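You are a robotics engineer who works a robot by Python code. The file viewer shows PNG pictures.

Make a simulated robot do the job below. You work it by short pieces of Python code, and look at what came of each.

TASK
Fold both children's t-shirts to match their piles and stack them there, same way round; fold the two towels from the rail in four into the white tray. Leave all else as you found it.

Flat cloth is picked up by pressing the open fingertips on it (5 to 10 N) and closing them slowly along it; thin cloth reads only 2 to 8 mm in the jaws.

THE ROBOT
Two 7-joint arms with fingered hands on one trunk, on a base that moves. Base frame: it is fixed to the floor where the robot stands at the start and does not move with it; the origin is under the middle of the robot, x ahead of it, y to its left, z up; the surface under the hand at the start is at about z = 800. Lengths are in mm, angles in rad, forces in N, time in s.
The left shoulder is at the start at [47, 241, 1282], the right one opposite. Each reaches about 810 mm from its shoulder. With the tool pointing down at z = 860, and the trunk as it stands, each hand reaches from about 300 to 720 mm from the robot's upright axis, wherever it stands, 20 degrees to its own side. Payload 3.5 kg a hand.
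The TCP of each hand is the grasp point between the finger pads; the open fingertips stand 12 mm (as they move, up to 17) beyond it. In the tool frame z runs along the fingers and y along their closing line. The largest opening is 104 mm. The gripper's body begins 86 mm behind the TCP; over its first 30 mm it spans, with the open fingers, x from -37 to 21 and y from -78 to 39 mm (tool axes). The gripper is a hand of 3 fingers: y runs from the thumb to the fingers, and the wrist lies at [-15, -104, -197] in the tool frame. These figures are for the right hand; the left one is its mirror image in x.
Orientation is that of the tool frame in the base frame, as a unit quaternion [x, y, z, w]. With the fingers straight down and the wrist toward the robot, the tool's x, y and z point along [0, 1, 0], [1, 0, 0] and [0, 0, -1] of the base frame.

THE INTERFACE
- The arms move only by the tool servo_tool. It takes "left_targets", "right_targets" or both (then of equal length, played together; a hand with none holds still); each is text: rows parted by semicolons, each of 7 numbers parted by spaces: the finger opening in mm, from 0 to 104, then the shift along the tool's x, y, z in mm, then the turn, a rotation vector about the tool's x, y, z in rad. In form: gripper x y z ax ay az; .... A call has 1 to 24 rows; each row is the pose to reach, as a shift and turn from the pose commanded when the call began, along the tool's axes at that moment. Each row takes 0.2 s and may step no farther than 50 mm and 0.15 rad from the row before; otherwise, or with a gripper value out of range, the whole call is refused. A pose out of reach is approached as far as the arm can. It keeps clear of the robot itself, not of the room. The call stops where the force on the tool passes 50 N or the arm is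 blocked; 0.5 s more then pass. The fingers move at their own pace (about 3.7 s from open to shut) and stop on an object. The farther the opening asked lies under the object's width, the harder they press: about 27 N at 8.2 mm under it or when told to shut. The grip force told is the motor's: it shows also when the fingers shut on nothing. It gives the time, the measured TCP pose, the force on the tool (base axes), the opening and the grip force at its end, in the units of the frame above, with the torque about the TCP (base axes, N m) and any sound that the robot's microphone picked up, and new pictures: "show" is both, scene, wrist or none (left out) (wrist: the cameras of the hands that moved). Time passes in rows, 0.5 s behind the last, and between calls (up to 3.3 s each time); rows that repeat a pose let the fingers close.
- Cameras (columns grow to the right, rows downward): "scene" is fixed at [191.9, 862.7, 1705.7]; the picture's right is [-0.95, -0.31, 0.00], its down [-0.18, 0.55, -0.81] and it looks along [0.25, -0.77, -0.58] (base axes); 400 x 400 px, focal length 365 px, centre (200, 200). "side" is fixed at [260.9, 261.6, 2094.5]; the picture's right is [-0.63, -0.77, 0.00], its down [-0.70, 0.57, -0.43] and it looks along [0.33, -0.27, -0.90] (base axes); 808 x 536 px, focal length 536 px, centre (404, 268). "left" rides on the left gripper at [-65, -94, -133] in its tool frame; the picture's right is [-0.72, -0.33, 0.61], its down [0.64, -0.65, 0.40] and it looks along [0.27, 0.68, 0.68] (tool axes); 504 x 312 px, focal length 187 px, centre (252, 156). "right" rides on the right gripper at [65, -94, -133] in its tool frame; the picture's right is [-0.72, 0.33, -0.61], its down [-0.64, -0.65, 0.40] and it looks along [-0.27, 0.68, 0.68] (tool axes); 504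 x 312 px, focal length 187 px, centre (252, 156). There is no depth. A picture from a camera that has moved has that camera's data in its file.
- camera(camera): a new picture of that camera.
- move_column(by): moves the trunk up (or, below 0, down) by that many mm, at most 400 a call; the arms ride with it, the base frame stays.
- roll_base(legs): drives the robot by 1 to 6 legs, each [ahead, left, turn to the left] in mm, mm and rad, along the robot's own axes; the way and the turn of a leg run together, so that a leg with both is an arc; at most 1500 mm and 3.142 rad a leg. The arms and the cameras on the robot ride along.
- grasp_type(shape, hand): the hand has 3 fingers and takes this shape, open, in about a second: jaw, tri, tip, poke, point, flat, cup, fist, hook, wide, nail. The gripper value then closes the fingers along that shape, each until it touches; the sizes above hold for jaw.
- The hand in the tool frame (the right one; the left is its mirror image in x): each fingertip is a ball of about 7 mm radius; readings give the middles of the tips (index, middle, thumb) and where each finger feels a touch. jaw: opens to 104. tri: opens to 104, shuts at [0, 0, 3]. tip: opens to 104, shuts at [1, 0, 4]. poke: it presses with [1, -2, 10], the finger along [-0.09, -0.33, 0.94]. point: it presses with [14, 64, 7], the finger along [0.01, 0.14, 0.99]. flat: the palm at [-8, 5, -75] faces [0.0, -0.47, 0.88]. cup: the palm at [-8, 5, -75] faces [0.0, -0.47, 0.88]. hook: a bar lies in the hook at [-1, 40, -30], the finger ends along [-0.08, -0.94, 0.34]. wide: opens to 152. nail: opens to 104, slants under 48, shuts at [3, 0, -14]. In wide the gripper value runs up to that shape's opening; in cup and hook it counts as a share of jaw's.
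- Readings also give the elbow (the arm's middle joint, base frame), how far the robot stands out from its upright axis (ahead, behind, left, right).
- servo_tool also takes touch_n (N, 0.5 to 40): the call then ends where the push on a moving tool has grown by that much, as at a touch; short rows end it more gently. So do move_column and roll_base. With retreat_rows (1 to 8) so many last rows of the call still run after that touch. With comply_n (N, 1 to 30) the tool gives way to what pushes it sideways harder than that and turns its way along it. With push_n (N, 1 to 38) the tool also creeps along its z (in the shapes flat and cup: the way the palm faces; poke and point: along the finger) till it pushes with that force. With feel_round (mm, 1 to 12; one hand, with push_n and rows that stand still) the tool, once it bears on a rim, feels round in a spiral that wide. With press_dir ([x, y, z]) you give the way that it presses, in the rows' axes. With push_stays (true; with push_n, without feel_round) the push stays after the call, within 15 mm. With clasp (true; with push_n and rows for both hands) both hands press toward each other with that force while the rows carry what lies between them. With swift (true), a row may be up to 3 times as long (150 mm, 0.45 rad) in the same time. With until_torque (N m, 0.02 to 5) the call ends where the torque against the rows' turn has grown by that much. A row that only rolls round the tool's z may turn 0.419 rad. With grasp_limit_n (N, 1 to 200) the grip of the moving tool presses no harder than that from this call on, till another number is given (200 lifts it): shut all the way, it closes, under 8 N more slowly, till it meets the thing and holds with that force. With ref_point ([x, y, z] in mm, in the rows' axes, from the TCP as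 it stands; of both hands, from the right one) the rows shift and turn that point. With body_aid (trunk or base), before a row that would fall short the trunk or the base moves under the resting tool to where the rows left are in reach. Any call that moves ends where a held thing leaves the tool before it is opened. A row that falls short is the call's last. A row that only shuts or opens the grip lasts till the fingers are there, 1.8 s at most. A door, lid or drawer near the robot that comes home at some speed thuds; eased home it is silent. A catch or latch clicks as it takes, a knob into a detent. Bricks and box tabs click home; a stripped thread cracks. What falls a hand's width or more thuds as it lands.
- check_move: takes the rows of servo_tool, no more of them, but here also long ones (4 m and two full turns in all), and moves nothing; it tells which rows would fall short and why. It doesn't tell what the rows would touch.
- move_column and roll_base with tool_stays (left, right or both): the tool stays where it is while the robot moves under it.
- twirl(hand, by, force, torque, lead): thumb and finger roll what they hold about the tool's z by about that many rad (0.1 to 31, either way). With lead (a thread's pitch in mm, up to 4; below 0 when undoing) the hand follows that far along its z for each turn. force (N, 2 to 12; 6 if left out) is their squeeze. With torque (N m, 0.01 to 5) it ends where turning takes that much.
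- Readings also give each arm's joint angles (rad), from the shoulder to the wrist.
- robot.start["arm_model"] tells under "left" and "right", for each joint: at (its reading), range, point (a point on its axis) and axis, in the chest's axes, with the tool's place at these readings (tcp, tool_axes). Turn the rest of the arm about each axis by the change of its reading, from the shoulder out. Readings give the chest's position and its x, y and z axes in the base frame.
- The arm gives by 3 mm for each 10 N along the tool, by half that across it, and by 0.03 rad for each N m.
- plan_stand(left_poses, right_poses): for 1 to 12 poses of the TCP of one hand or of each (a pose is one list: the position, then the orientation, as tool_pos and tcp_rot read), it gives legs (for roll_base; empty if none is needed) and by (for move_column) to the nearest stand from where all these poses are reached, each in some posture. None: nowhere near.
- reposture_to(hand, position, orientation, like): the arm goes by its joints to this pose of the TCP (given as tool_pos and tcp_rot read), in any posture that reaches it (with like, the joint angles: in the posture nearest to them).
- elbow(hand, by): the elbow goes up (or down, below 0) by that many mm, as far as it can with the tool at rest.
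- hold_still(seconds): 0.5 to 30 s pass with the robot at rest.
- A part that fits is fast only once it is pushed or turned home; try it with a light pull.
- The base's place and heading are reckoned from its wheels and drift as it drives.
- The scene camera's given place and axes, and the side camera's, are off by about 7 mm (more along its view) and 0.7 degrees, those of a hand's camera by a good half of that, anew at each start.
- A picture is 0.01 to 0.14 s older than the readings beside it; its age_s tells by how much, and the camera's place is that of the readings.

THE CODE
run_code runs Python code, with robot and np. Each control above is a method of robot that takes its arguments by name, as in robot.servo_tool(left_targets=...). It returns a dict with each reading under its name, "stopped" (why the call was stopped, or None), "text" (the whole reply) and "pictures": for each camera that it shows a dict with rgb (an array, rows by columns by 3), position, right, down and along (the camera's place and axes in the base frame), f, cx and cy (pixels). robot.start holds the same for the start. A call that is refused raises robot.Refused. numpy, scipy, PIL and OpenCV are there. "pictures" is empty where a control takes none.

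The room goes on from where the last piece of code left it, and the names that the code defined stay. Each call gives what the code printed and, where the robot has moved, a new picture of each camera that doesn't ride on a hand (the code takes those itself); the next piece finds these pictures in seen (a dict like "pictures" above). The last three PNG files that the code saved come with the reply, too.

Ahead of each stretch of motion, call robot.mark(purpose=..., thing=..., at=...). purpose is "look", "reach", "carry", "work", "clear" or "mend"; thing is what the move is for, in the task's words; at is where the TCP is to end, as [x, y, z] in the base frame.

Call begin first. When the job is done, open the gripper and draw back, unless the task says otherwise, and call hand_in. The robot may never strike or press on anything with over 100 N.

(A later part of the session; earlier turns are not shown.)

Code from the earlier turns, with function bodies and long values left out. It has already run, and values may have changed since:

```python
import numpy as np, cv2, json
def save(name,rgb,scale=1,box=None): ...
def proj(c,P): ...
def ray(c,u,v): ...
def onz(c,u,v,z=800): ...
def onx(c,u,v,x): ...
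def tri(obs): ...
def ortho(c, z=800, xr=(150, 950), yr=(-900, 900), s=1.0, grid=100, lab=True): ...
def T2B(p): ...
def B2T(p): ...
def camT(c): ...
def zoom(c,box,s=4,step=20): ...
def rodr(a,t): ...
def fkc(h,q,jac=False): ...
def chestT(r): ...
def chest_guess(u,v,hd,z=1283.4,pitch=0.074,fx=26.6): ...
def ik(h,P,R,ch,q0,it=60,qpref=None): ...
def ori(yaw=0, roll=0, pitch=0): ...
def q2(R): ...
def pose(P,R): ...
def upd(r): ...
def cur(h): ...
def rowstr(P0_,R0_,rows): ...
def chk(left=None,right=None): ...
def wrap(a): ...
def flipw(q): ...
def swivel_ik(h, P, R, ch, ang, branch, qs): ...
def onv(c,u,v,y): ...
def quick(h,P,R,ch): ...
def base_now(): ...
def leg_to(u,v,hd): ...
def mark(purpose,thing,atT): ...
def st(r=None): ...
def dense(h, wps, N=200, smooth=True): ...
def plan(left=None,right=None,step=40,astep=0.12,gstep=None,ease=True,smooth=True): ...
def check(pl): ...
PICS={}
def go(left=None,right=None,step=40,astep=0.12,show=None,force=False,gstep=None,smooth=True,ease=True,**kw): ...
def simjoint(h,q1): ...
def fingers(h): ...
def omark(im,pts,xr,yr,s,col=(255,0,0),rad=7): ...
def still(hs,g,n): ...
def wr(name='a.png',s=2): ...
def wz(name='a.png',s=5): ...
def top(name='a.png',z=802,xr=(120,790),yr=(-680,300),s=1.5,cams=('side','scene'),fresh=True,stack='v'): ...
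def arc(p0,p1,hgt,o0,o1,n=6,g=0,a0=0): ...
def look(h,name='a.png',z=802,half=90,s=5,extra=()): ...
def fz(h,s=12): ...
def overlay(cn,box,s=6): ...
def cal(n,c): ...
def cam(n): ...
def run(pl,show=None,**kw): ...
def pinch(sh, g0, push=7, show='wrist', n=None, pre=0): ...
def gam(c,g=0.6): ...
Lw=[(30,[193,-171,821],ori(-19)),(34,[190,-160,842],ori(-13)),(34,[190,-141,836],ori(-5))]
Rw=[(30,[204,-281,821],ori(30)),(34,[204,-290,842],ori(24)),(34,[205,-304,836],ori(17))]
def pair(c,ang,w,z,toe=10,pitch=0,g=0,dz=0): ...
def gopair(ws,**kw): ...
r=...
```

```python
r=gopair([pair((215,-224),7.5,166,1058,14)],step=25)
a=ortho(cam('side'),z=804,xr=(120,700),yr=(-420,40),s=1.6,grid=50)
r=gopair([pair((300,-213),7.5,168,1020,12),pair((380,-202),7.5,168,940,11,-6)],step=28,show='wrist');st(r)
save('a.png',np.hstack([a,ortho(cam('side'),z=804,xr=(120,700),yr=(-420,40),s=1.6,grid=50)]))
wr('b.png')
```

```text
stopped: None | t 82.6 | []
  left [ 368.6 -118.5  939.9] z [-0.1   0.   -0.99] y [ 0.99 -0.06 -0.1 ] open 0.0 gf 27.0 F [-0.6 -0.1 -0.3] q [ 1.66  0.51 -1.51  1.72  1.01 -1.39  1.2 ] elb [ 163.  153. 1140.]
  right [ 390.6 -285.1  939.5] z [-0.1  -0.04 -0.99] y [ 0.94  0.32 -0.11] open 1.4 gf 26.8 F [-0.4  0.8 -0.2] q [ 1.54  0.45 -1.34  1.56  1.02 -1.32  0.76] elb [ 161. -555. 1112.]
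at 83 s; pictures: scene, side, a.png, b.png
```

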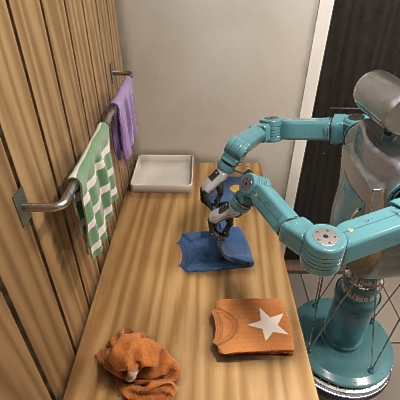

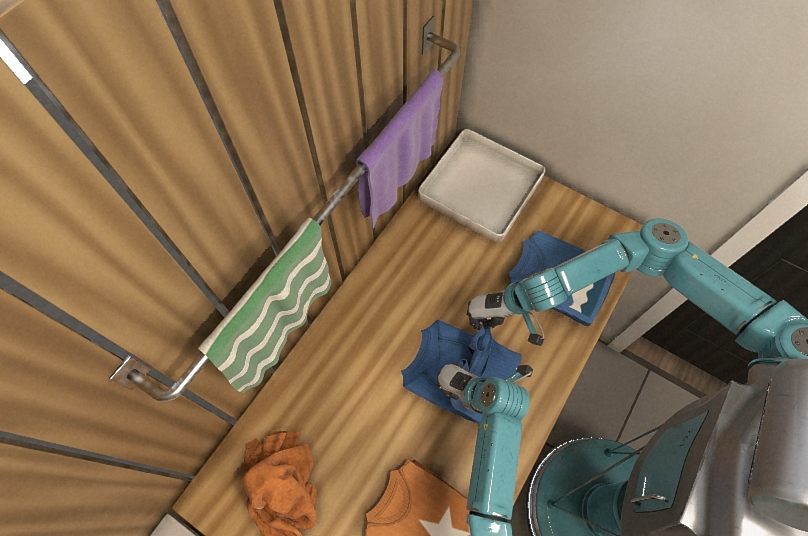

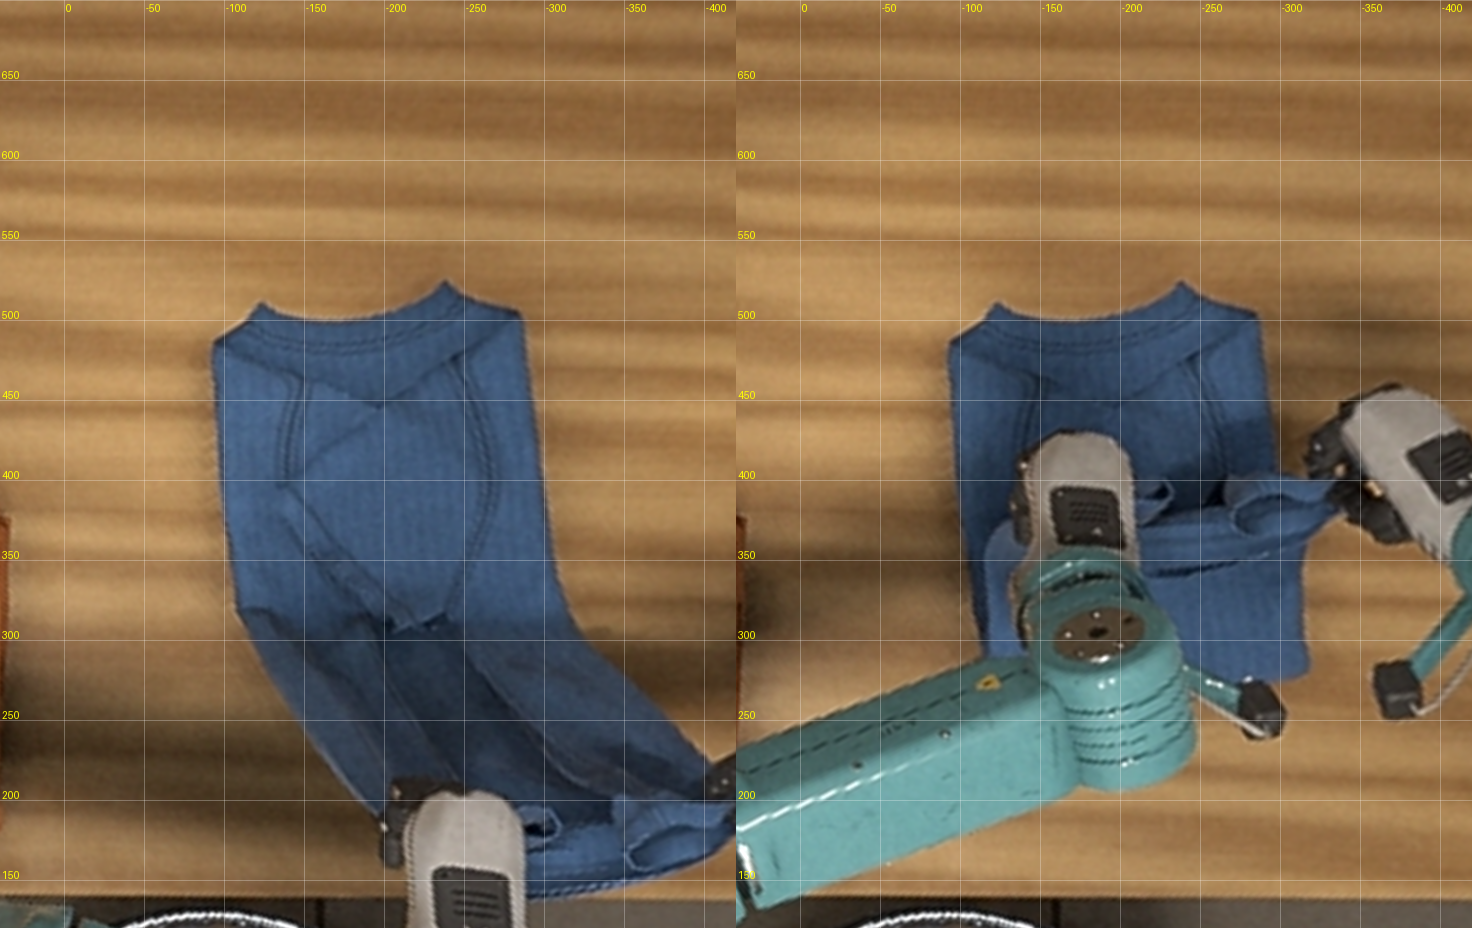

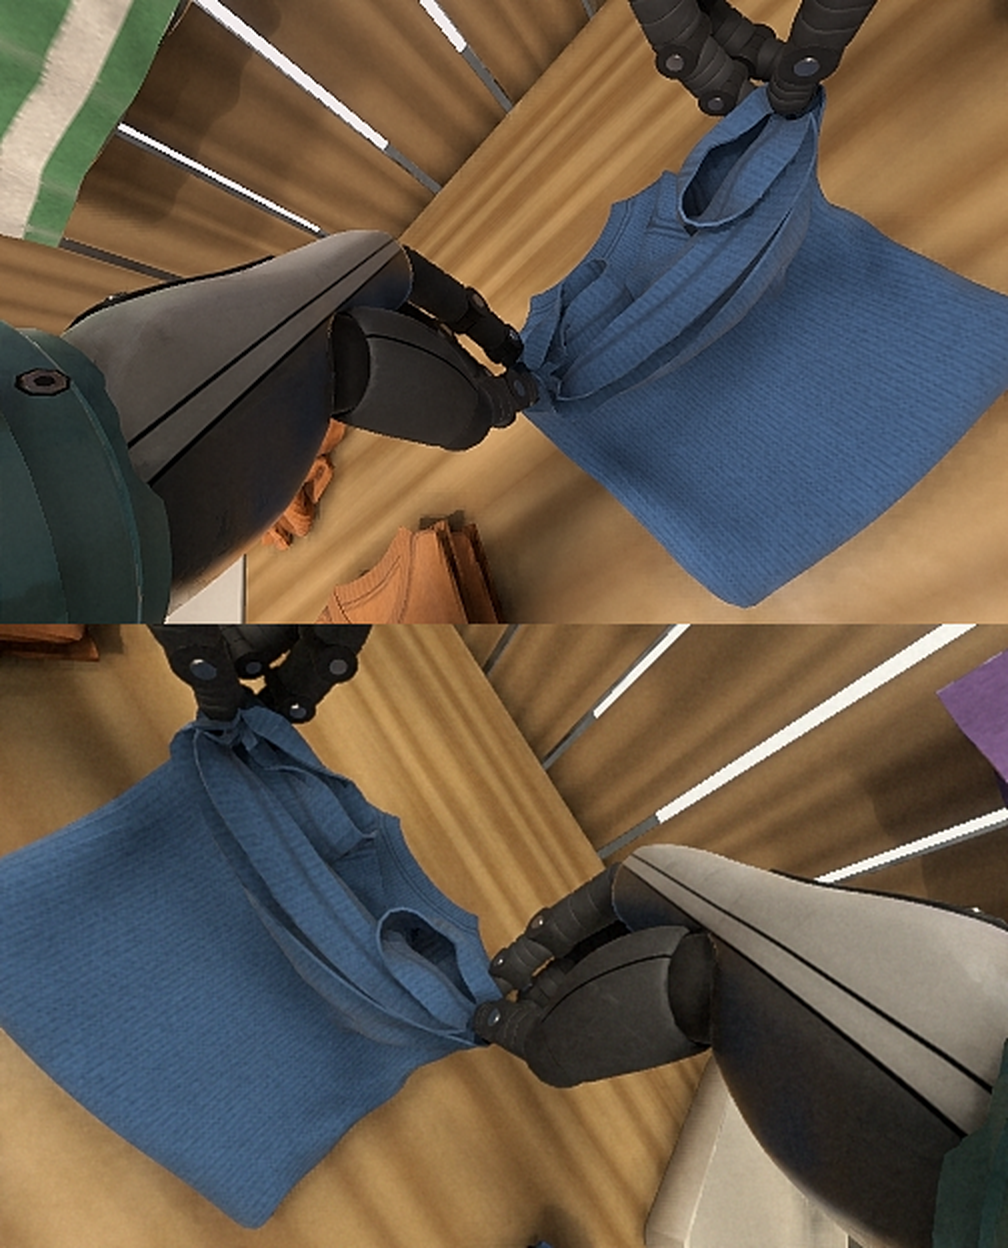

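```python
mark('work','blue t-shirt, fold hem up to the collar',[467,-193,832])
r=gopair([pair((440,-196),6.5,170,880,11,-14),pair((467,-193),6,170,833,11,-20)],step=22,show='wrist');st(r)
save('a.png',np.hstack([ortho(cam(c),z=810,xr=(200,620),yr=(-420,40),s=1.9,grid=50) for c in('side','scene')]))
wr('b.png')
```

```text
Traceback (most recent call last):
  File "code45", line 3, in <module>
    r=gopair([pair((440,-196),6.5,170,880,11,-14),pair((467,-193),6,170,833,11,-20)],step=22,show='wrist');st(r)
  File "code43", line 5, in gopair
    def gopair(ws,**kw): return go(left=[w[0] for w in ws],right=[w[1] for w in ws],**kw)
                                ~~^^^^^^^^^^^^^^^^^^^^^^^^^^^^^^^^^^^^^^^^^^^^^^^^^^^^^^^
  File "code10", line 56, in go
    if 'short' in t and not force: raise RuntimeError(t)
                                   ^^^^^^^^^^^^^^^^^^^^^
RuntimeError: right hand would fall short: row 7, 8 (row 7: the arm is stretched; short by 4.0 mm and 0.0 rad; the last pose is in reach with the trunk moved by -150.0 mm; with body_aid the robot looks for a place from which the rows are in reach)
at 83 s; pictures: scene, side
```

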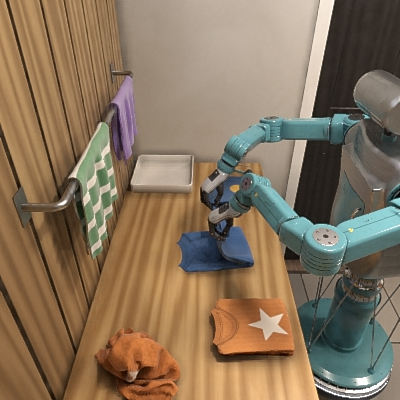

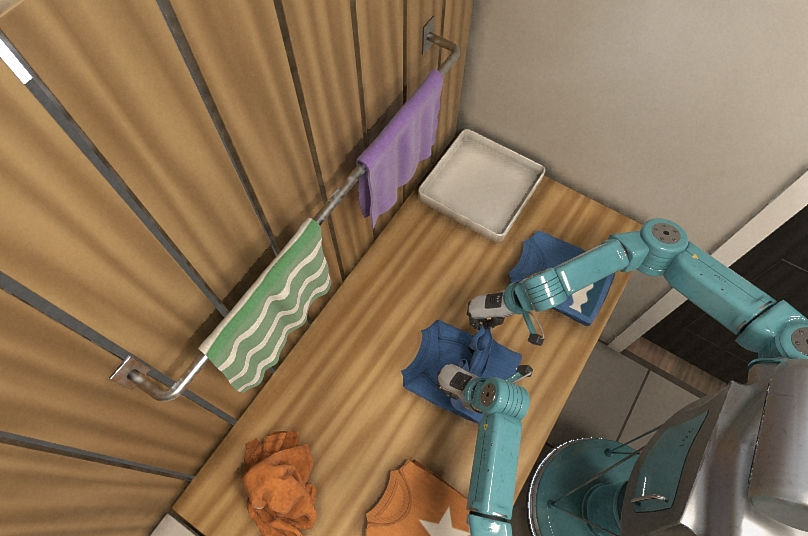

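```python
r=gopair([pair((440,-196),6.5,170,880,11,-6),pair((467,-193),6,170,833,11,-6)],step=22,show='wrist');st(r)
save('a.png',np.hstack([ortho(cam(c),z=810,xr=(200,620),yr=(-420,40),s=1.9,grid=50) for c in('side','scene')]))
wr('b.png')
```

```text
stopped: None | t 84.7 | []
  left [ 458.7 -108.   833.4] z [-0.1   0.01 -0.99] y [ 0.99 -0.08 -0.1 ] open 0.0 gf 26.9 F [-0.5 -0.2  0.1] q [ 1.48  0.32 -1.54  1.14  0.95 -1.05  0.9 ] elb [ 172.  100. 1086.]
  right [ 476.  -277.8  833.4] z [-0.1  -0.04 -0.99] y [ 0.95  0.29 -0.1 ] open 1.4 gf 27.0 F [-0.5  0.2 -0.2] q [ 1.42  0.17 -1.37  0.89  1.   -0.99  0.48] elb [ 171. -473. 1073.]
at 85 s; pictures: scene, side, a.png, b.png
```

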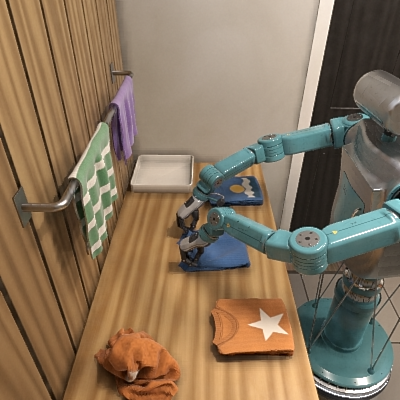

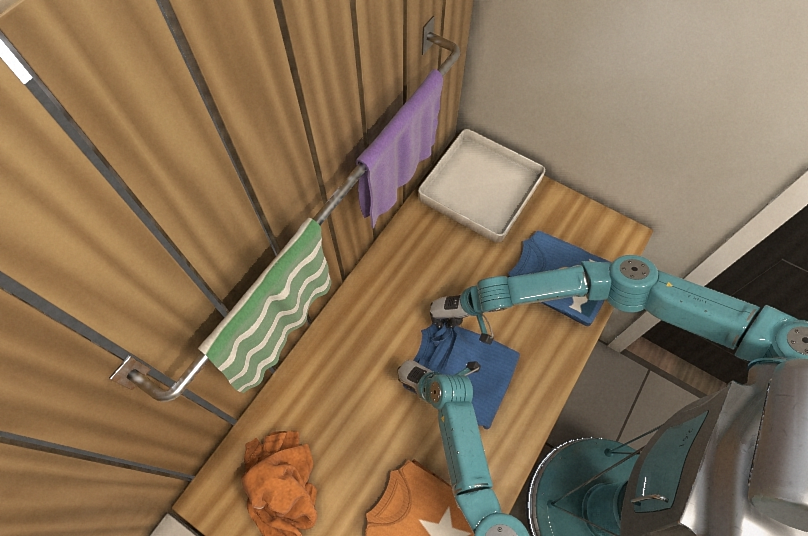

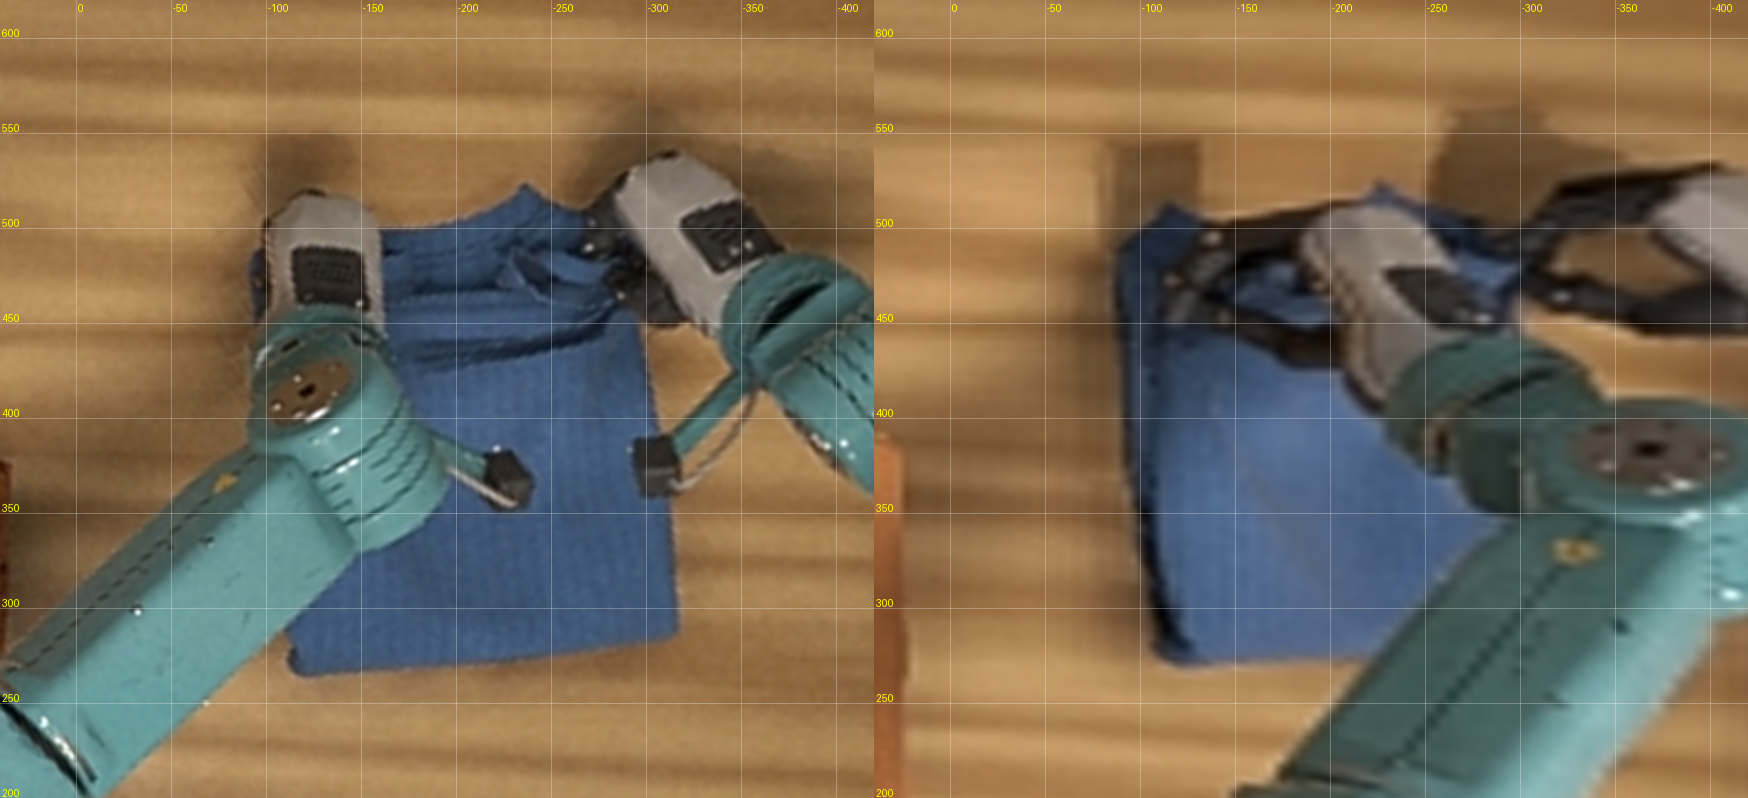

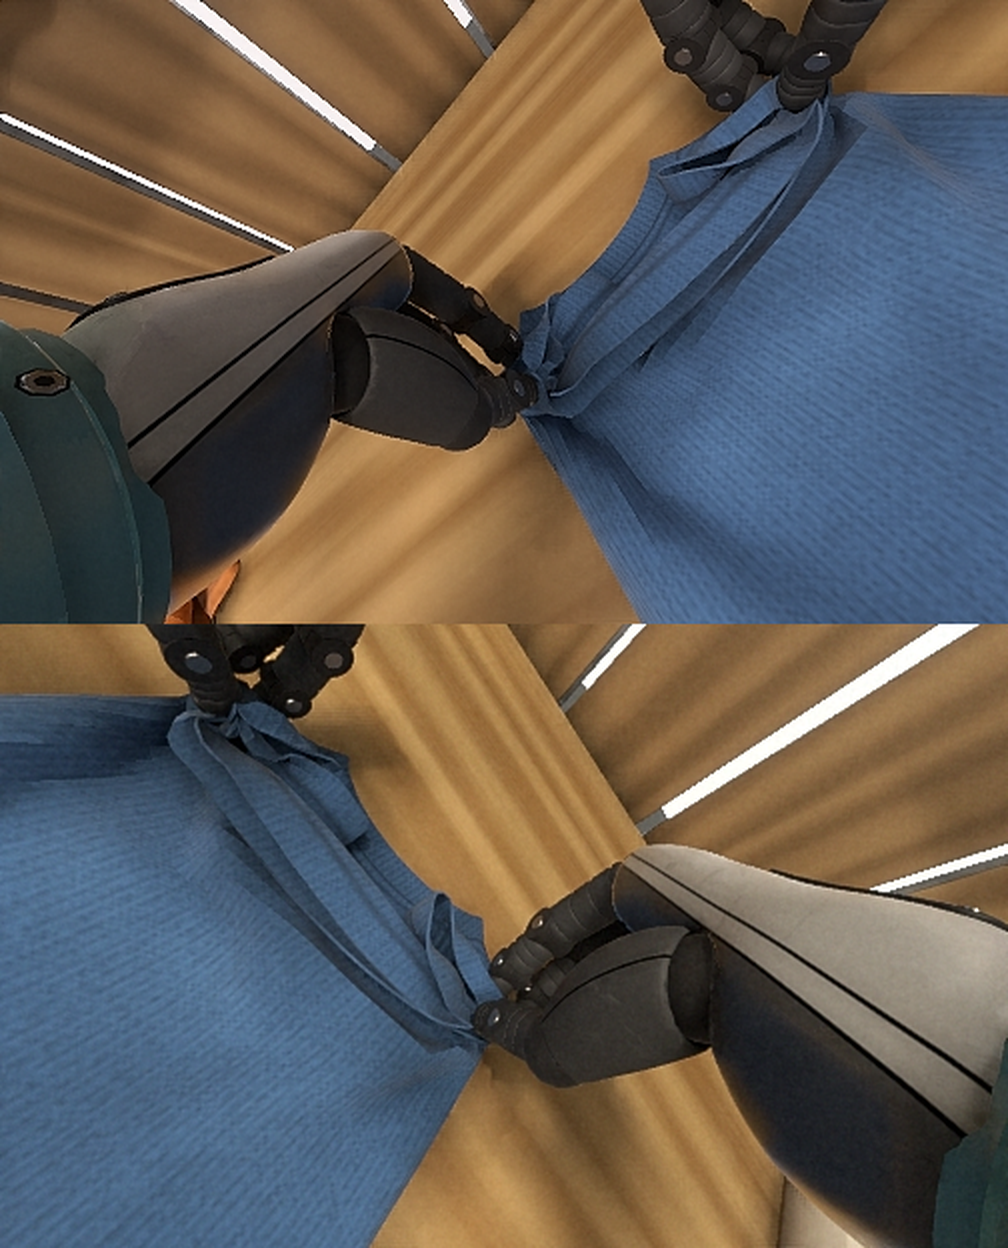

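```python
mark('clear','blue t-shirt, hem',[480,-190,900])
r=gopair([pair((475,-192),6,170,833,11,-4,16),pair((503,-189),6,170,836,11,4,22),pair((490,-190),6,230,900,14,4,30)],step=20,gstep=5.5,show='wrist');st(r)
save('a.png',np.hstack([ortho(cam(c),z=812,xr=(200,620),yr=(-420,40),s=1.9,grid=50) for c in('side','scene')]))
wr('b.png')
```

```text
stopped: None | t 87.2 | []
  left [477.9 -75.8 899.5] z [ 0.07 -0.   -1.  ] y [ 0.99 -0.14  0.07] open 30.1 gf 0.0 F [ 0.  -0.3  0.2] q [ 1.56  0.49 -1.52  1.35  0.88 -1.    0.9 ] elb [ 163.  148. 1113.]
  right [ 501.8 -304.4  899.5] z [ 0.06  0.03 -1.  ] y [0.94 0.34 0.07] open 29.0 gf 0.0 F [-0.2  0.7 -0.4] q [ 1.49  0.33 -1.35  1.08  1.01 -0.92  0.47] elb [ 168. -521. 1095.]
at 87 s; pictures: scene, side, a.png, b.png
```

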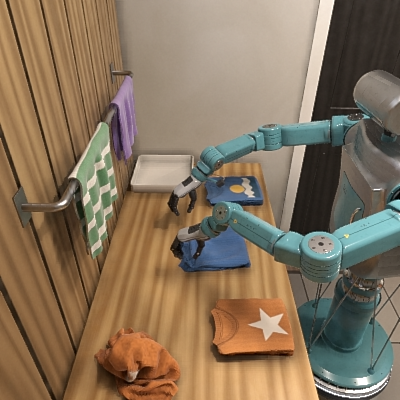

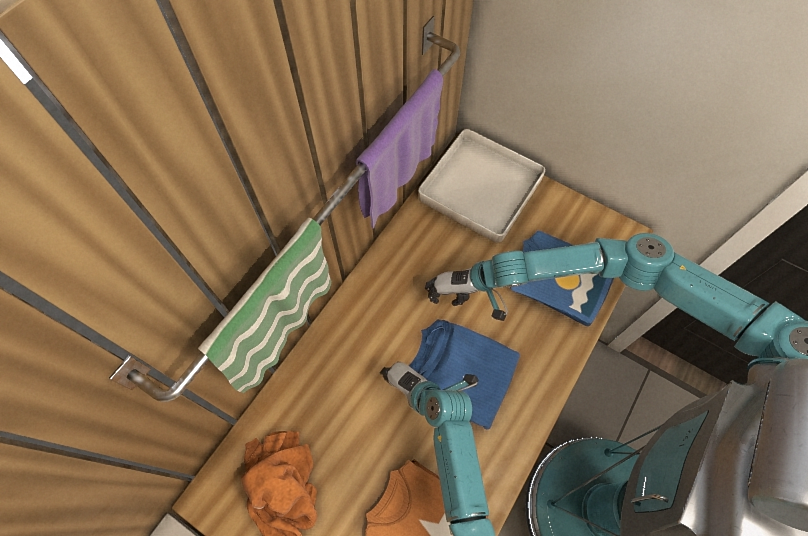

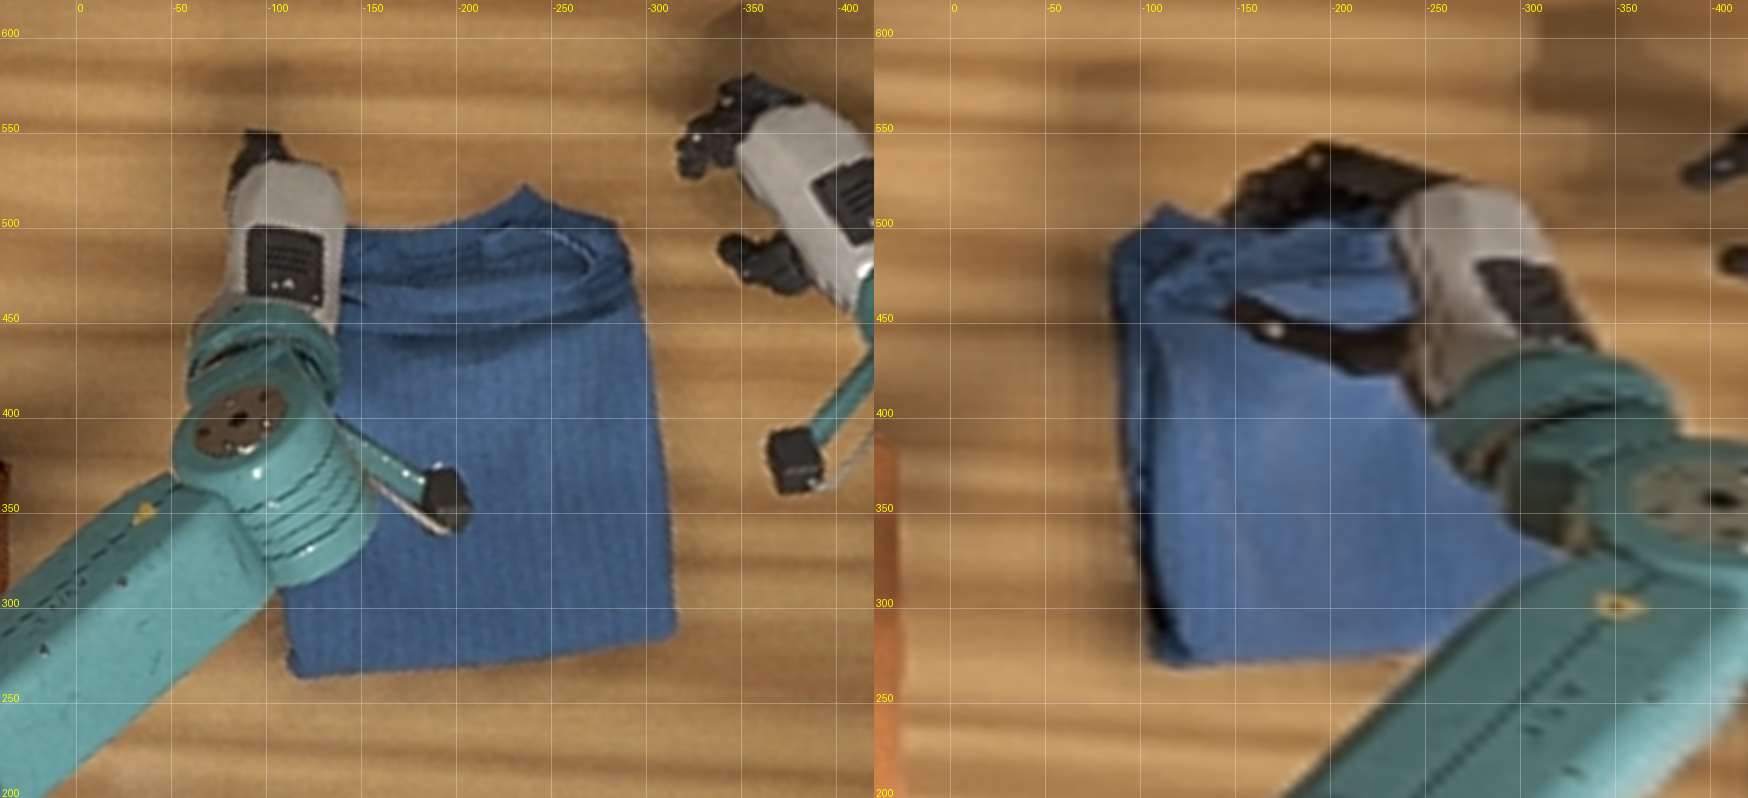

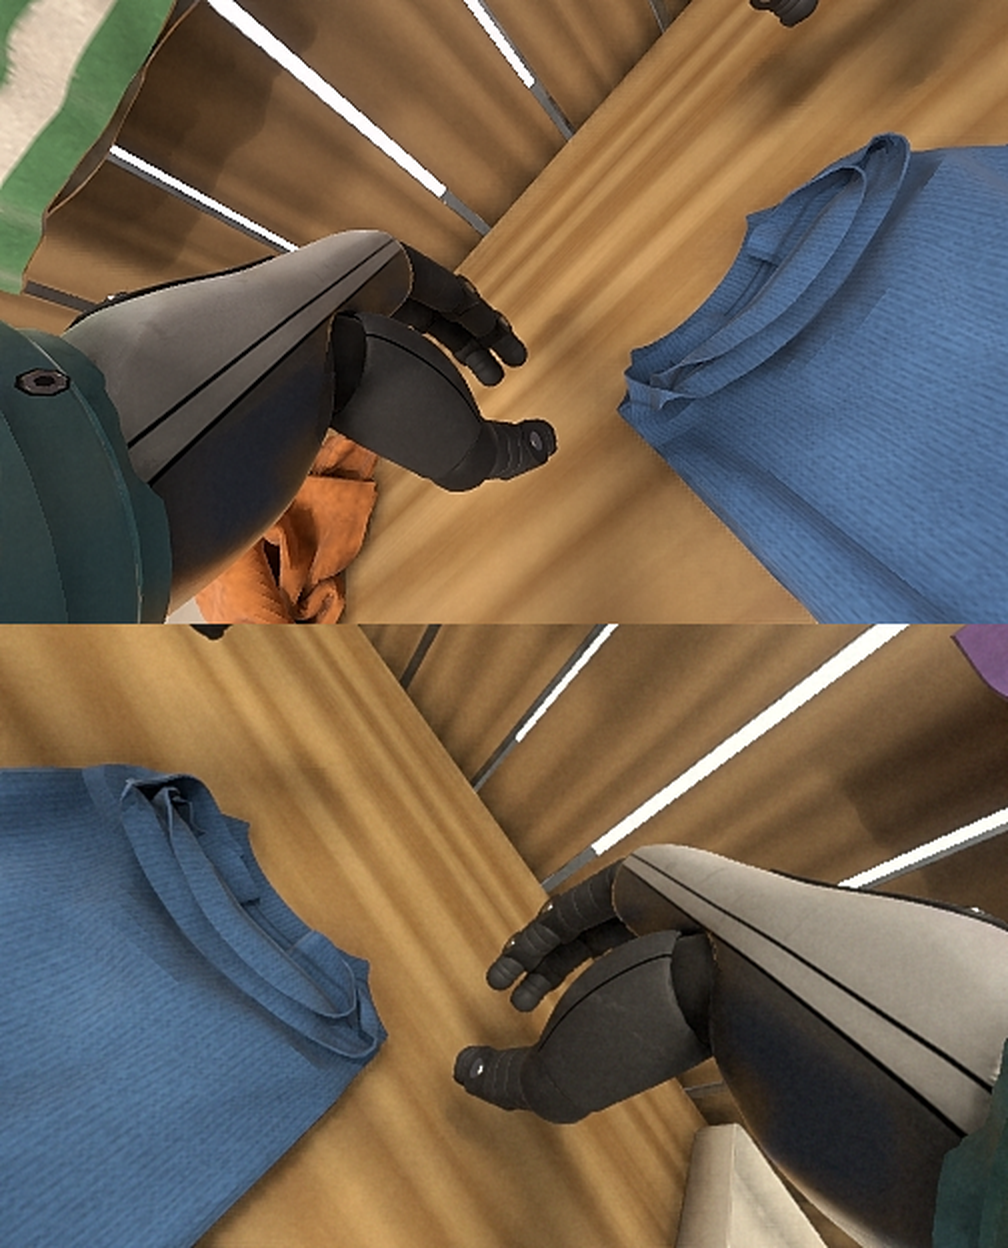

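```python
def spin(h,c0,c1,y0,y1,z,g=100,n=8):
    return [(g,[c0[0]+(c1[0]-c0[0])*i/n,c0[1]+(c1[1]-c0[1])*i/n,z],ori(y0+(y1-y0)*i/n)) for i in range(0,n+1)]
Lw=[(30,[420,-30,910],ori(-10)),(36,[300,30,920],ori(-15))]
for y0,y1,c1 in[(-35,143,(300,-215)),(-45,133,(310,-215)),(-55,123,(320,-215))]:
    Rw=[(14,[430,-200,870],ori(8)),(14,[490,-190,830],ori(8))]+spin('right',(390,-203),c1,y0,y1,822)
    print(y0,check(plan(right=Rw,left=[Lw[0]]+[Lw[1]]*(len(Rw)-1))))
```

```text
-35 every row is in reach
-45 every row is in reach
-55 every row is in reach
at 87 s; pictures: scene, side
```

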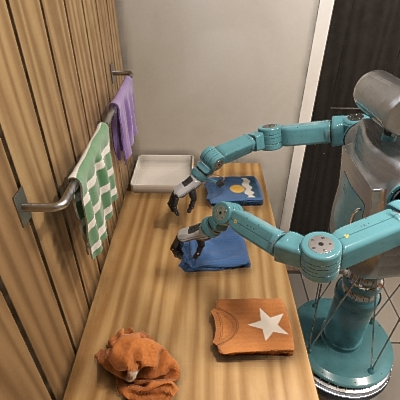

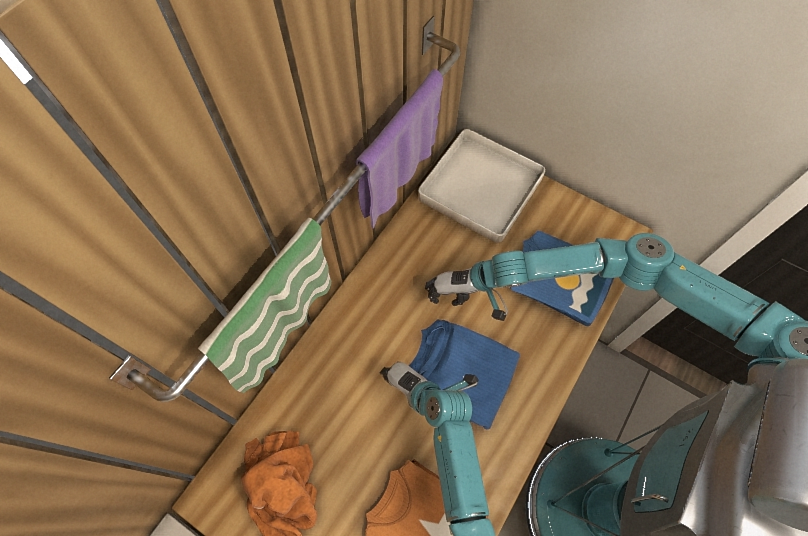

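```python
mark('work','blue t-shirt, smooth the hem',[490,-192,829])
r=go(left=[(32,[420,-10,915],ori(-10)),(36,[330,50,930],ori(-15)),(36,[280,60,930],ori(-15))],right=[(16,[440,-240,885],ori(14)),(14,[408,-202,850],ori(8)),(14,[414,-200,829],ori(8))],step=40,show='wrist');st(r)
a=zoom(PICS['right'],(120,70,340,290),4,0)
r=go(right=[(14,[478,-193,829],ori(8))],step=16,show='wrist');st(r)
save('c.png',np.hstack([a,zoom(PICS['right'],(120,70,340,290),4,0)]))
save('a.png',np.hstack([ortho(cam(c),z=812,xr=(200,620),yr=(-420,40),s=1.9,grid=50) for c in('side','scene')]))
```

```text
stopped: None | t 89.3 | []
  left [280.   60.4 930.9] z [-0.   -0.01 -1.  ] y [ 0.97 -0.26 -0.  ] open 35.4 gf 0.1 F [ 0.1 -0.4  0.3] q [ 1.54  1.28 -1.48  2.23  1.02 -1.05  0.82] elb [  -0.  313. 1142.]
  right [ 414.5 -199.8  829.6] z [ 0.  0. -1.] y [0.99 0.14 0.  ] open 14.6 gf 0.0 F [-0.1  0.3  0.2] q [ 1.37  0.14 -1.47  1.27  0.64 -1.17  1.11] elb [ 165. -466. 1055.]
stopped: None | t 90.8 | []
  left [280.4  60.4 930.8] z [-0. -0. -1.] y [ 0.97 -0.26 -0.  ] open 35.4 gf 0.2 F [ 0.  -0.2  0.3] q [ 1.54  1.28 -1.48  2.23  1.02 -1.05  0.82] elb [  -0.  313. 1142.]
  right [ 478.2 -193.   828.9] z [ 0.  0. -1.] y [0.99 0.14 0.  ] open 14.6 gf 0.0 F [-0.2  0.4 -0.1] q [ 1.41 -0.06 -1.41  0.76  0.74 -0.97  0.84] elb [ 167. -403. 1068.]
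at 91 s; pictures: scene, side, c.png, a.png
```

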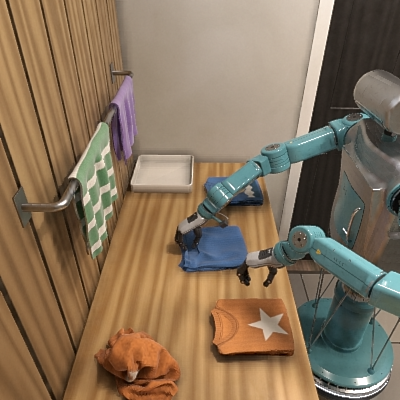

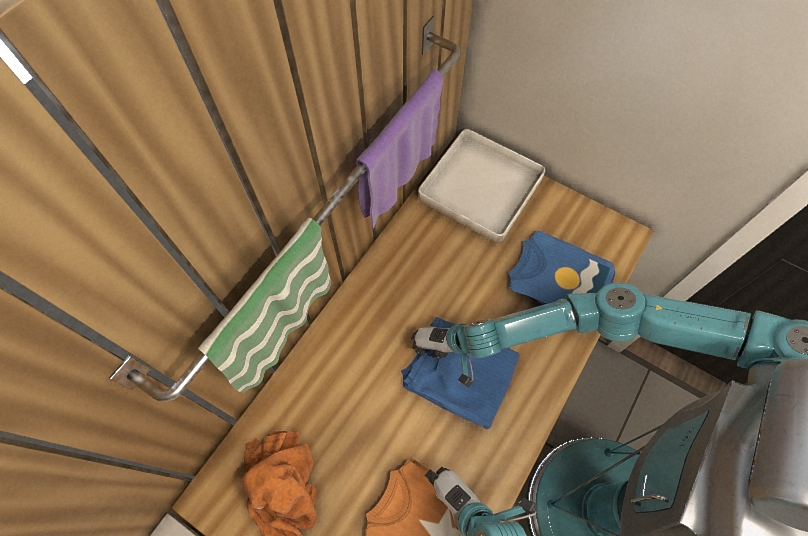

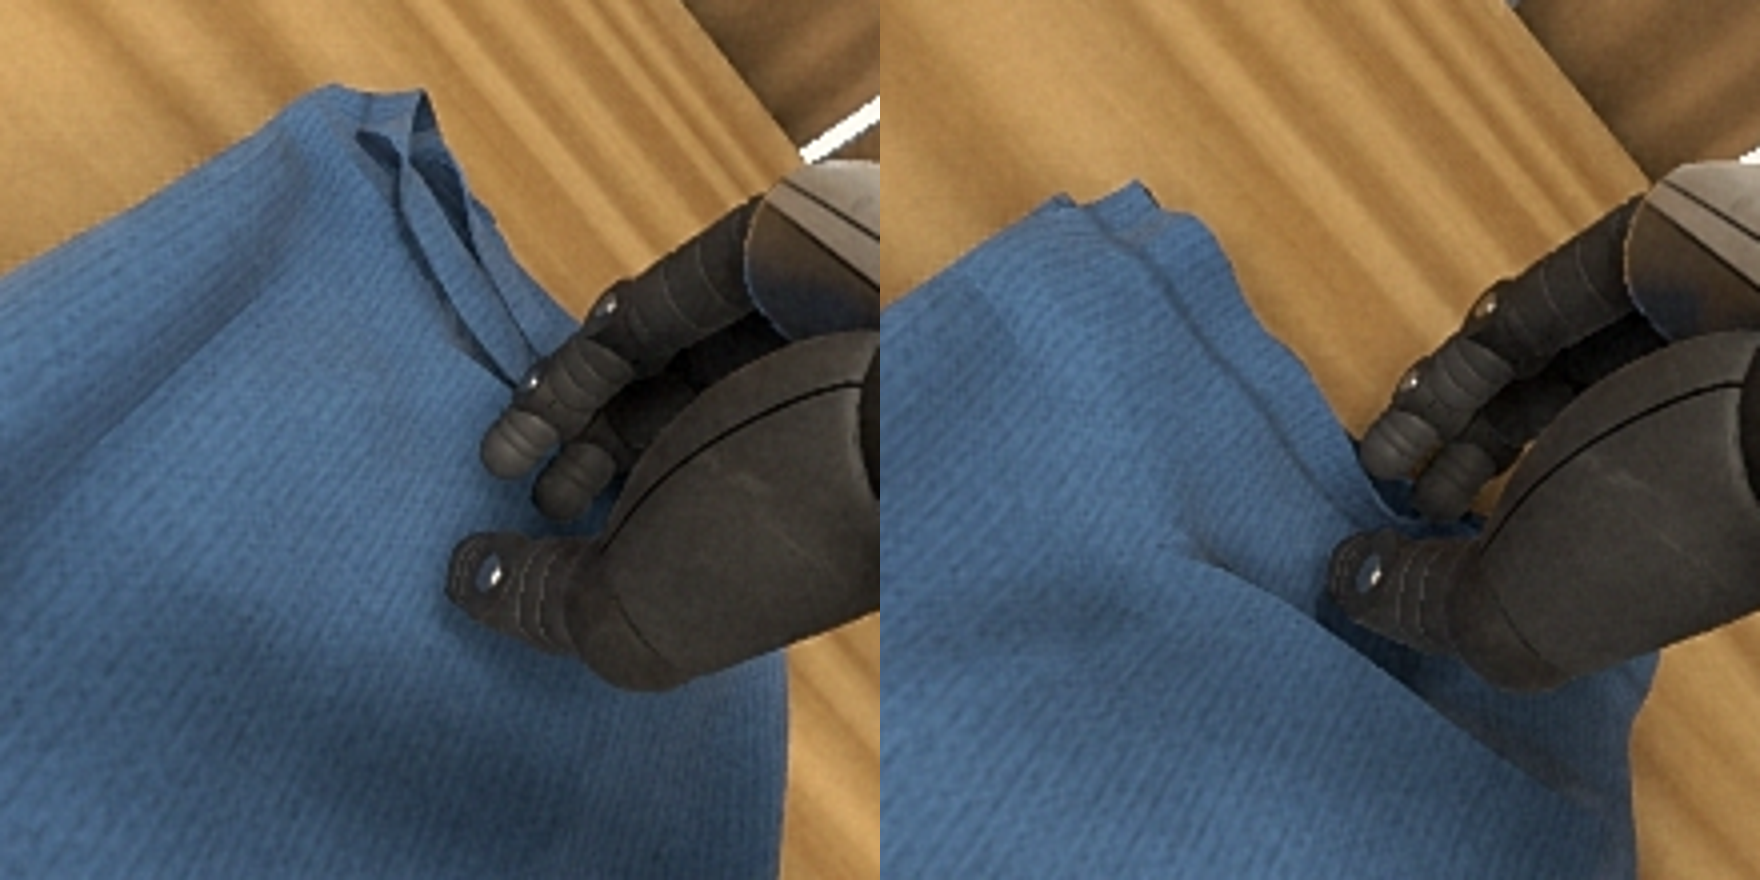

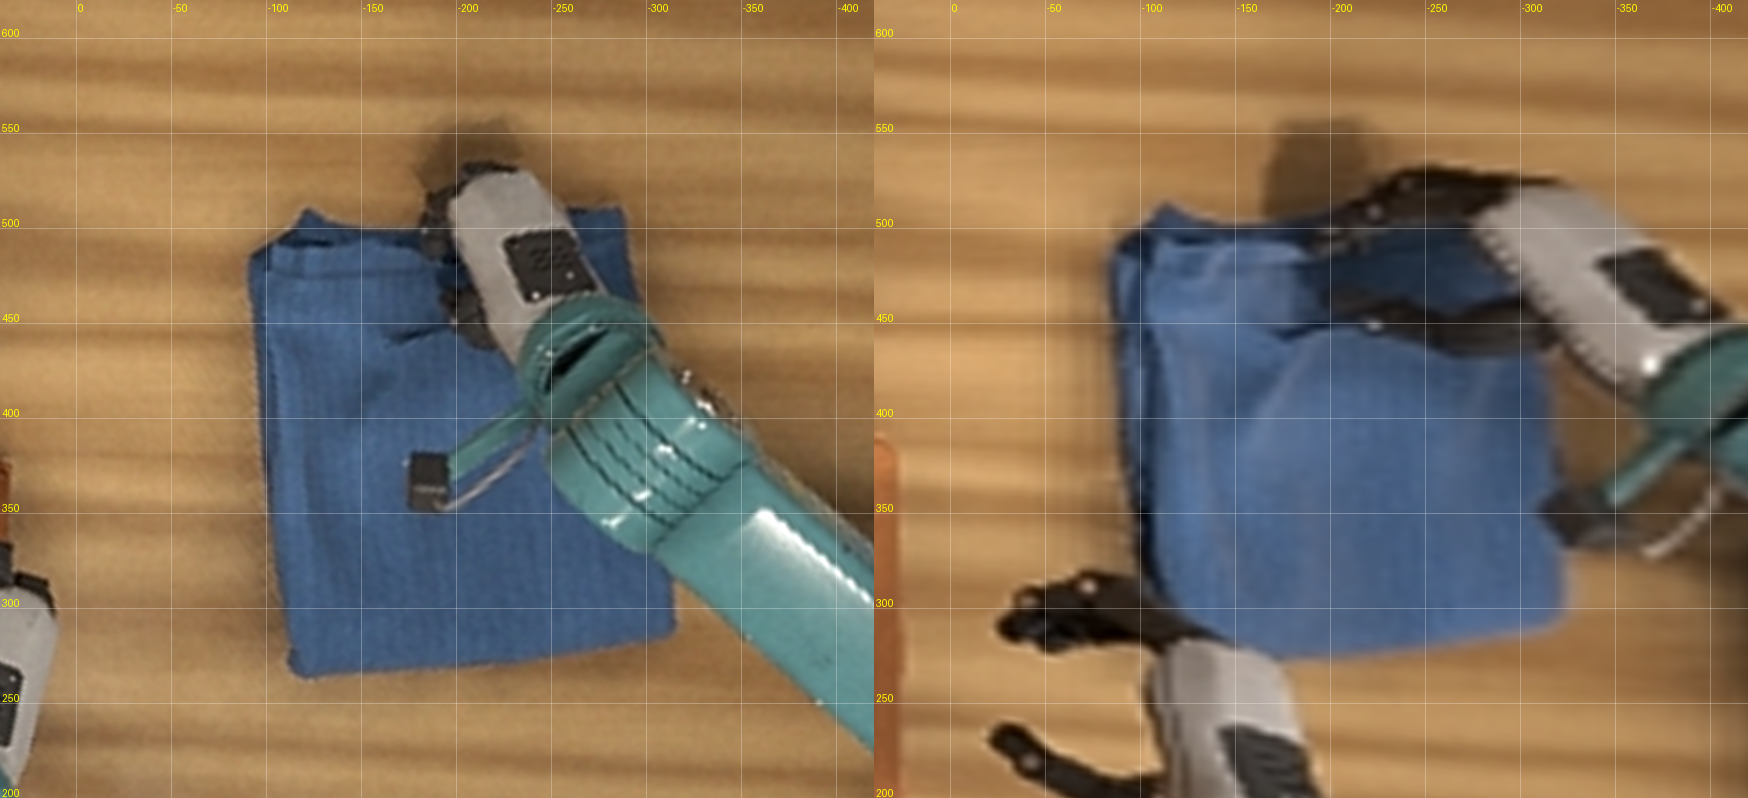

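```python
mark('reach','blue t-shirt, middle of the packet',[385,-202,825])
r=go(right=[(30,[470,-194,865],ori(2)),(96,[395,-200,868],ori(-38)),(100,[385,-202,832],ori(-45))],step=30,gstep=7);
r=run(still(['right'],100,4),push_n=5,show='wrist');st(r)
z=cur('right')[0][2]
mark('work','blue t-shirt, turn the packet half round',[308,-215,z])
pl=plan(right=spin('right',(385,-202),(308,-215),-45,133,z)[1:],astep=.135,smooth=False)
print(len(pl['right']),check(pl))
half={'right':pl['right'][:len(pl['right'])//2]}
r=run(half,push_n=5,show='wrist');st(r)
save('a.png',np.hstack([ortho(cam(c),z=812,xr=(120,560),yr=(-420,40),s=1.9,grid=50) for c in('side','scene')]))
```

```text
stopped: None | t 96.2 | []
  left [280.4  60.6 930.7] z [-0. -0. -1.] y [ 0.97 -0.26 -0.  ] open 35.4 gf 0.1 F [-0.4  0.  -0.2] q [ 1.61  1.28 -1.55  2.23  1.02 -1.04  0.83] elb [   1.  313. 1147.]
  right [ 384.7 -202.8  824.4] z [ 0.   -0.01 -1.  ] y [ 0.71 -0.7   0.01] open 96.6 gf 0.1 F [-0.2  0.3  1.1] q [ 1.38 -0.15 -1.52  0.99  0.61 -1.7   1.91] elb [ 159. -378. 1060.]
24 every row is in reach
stopped: None | t 99.2 | []
  left [280.2  60.6 930.7] z [-0. -0. -1.] y [ 0.97 -0.26 -0.  ] open 35.4 gf 0.0 F [-0.3 -0.  -0.2] q [ 1.61  1.28 -1.55  2.23  1.02 -1.04  0.83] elb [   1.  313. 1147.]
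  right [ 346.7 -207.5  818.1] z [ 0.01  0.01 -1.  ] y [0.72 0.7  0.01] open 91.3 gf 0.1 F [1.2 0.2 4.4] q [ 1.43  0.39 -1.64  1.56  0.93 -0.82  0.6 ] elb [ 158. -537. 1072.]
at 101 s; pictures: scene, side, a.png
```

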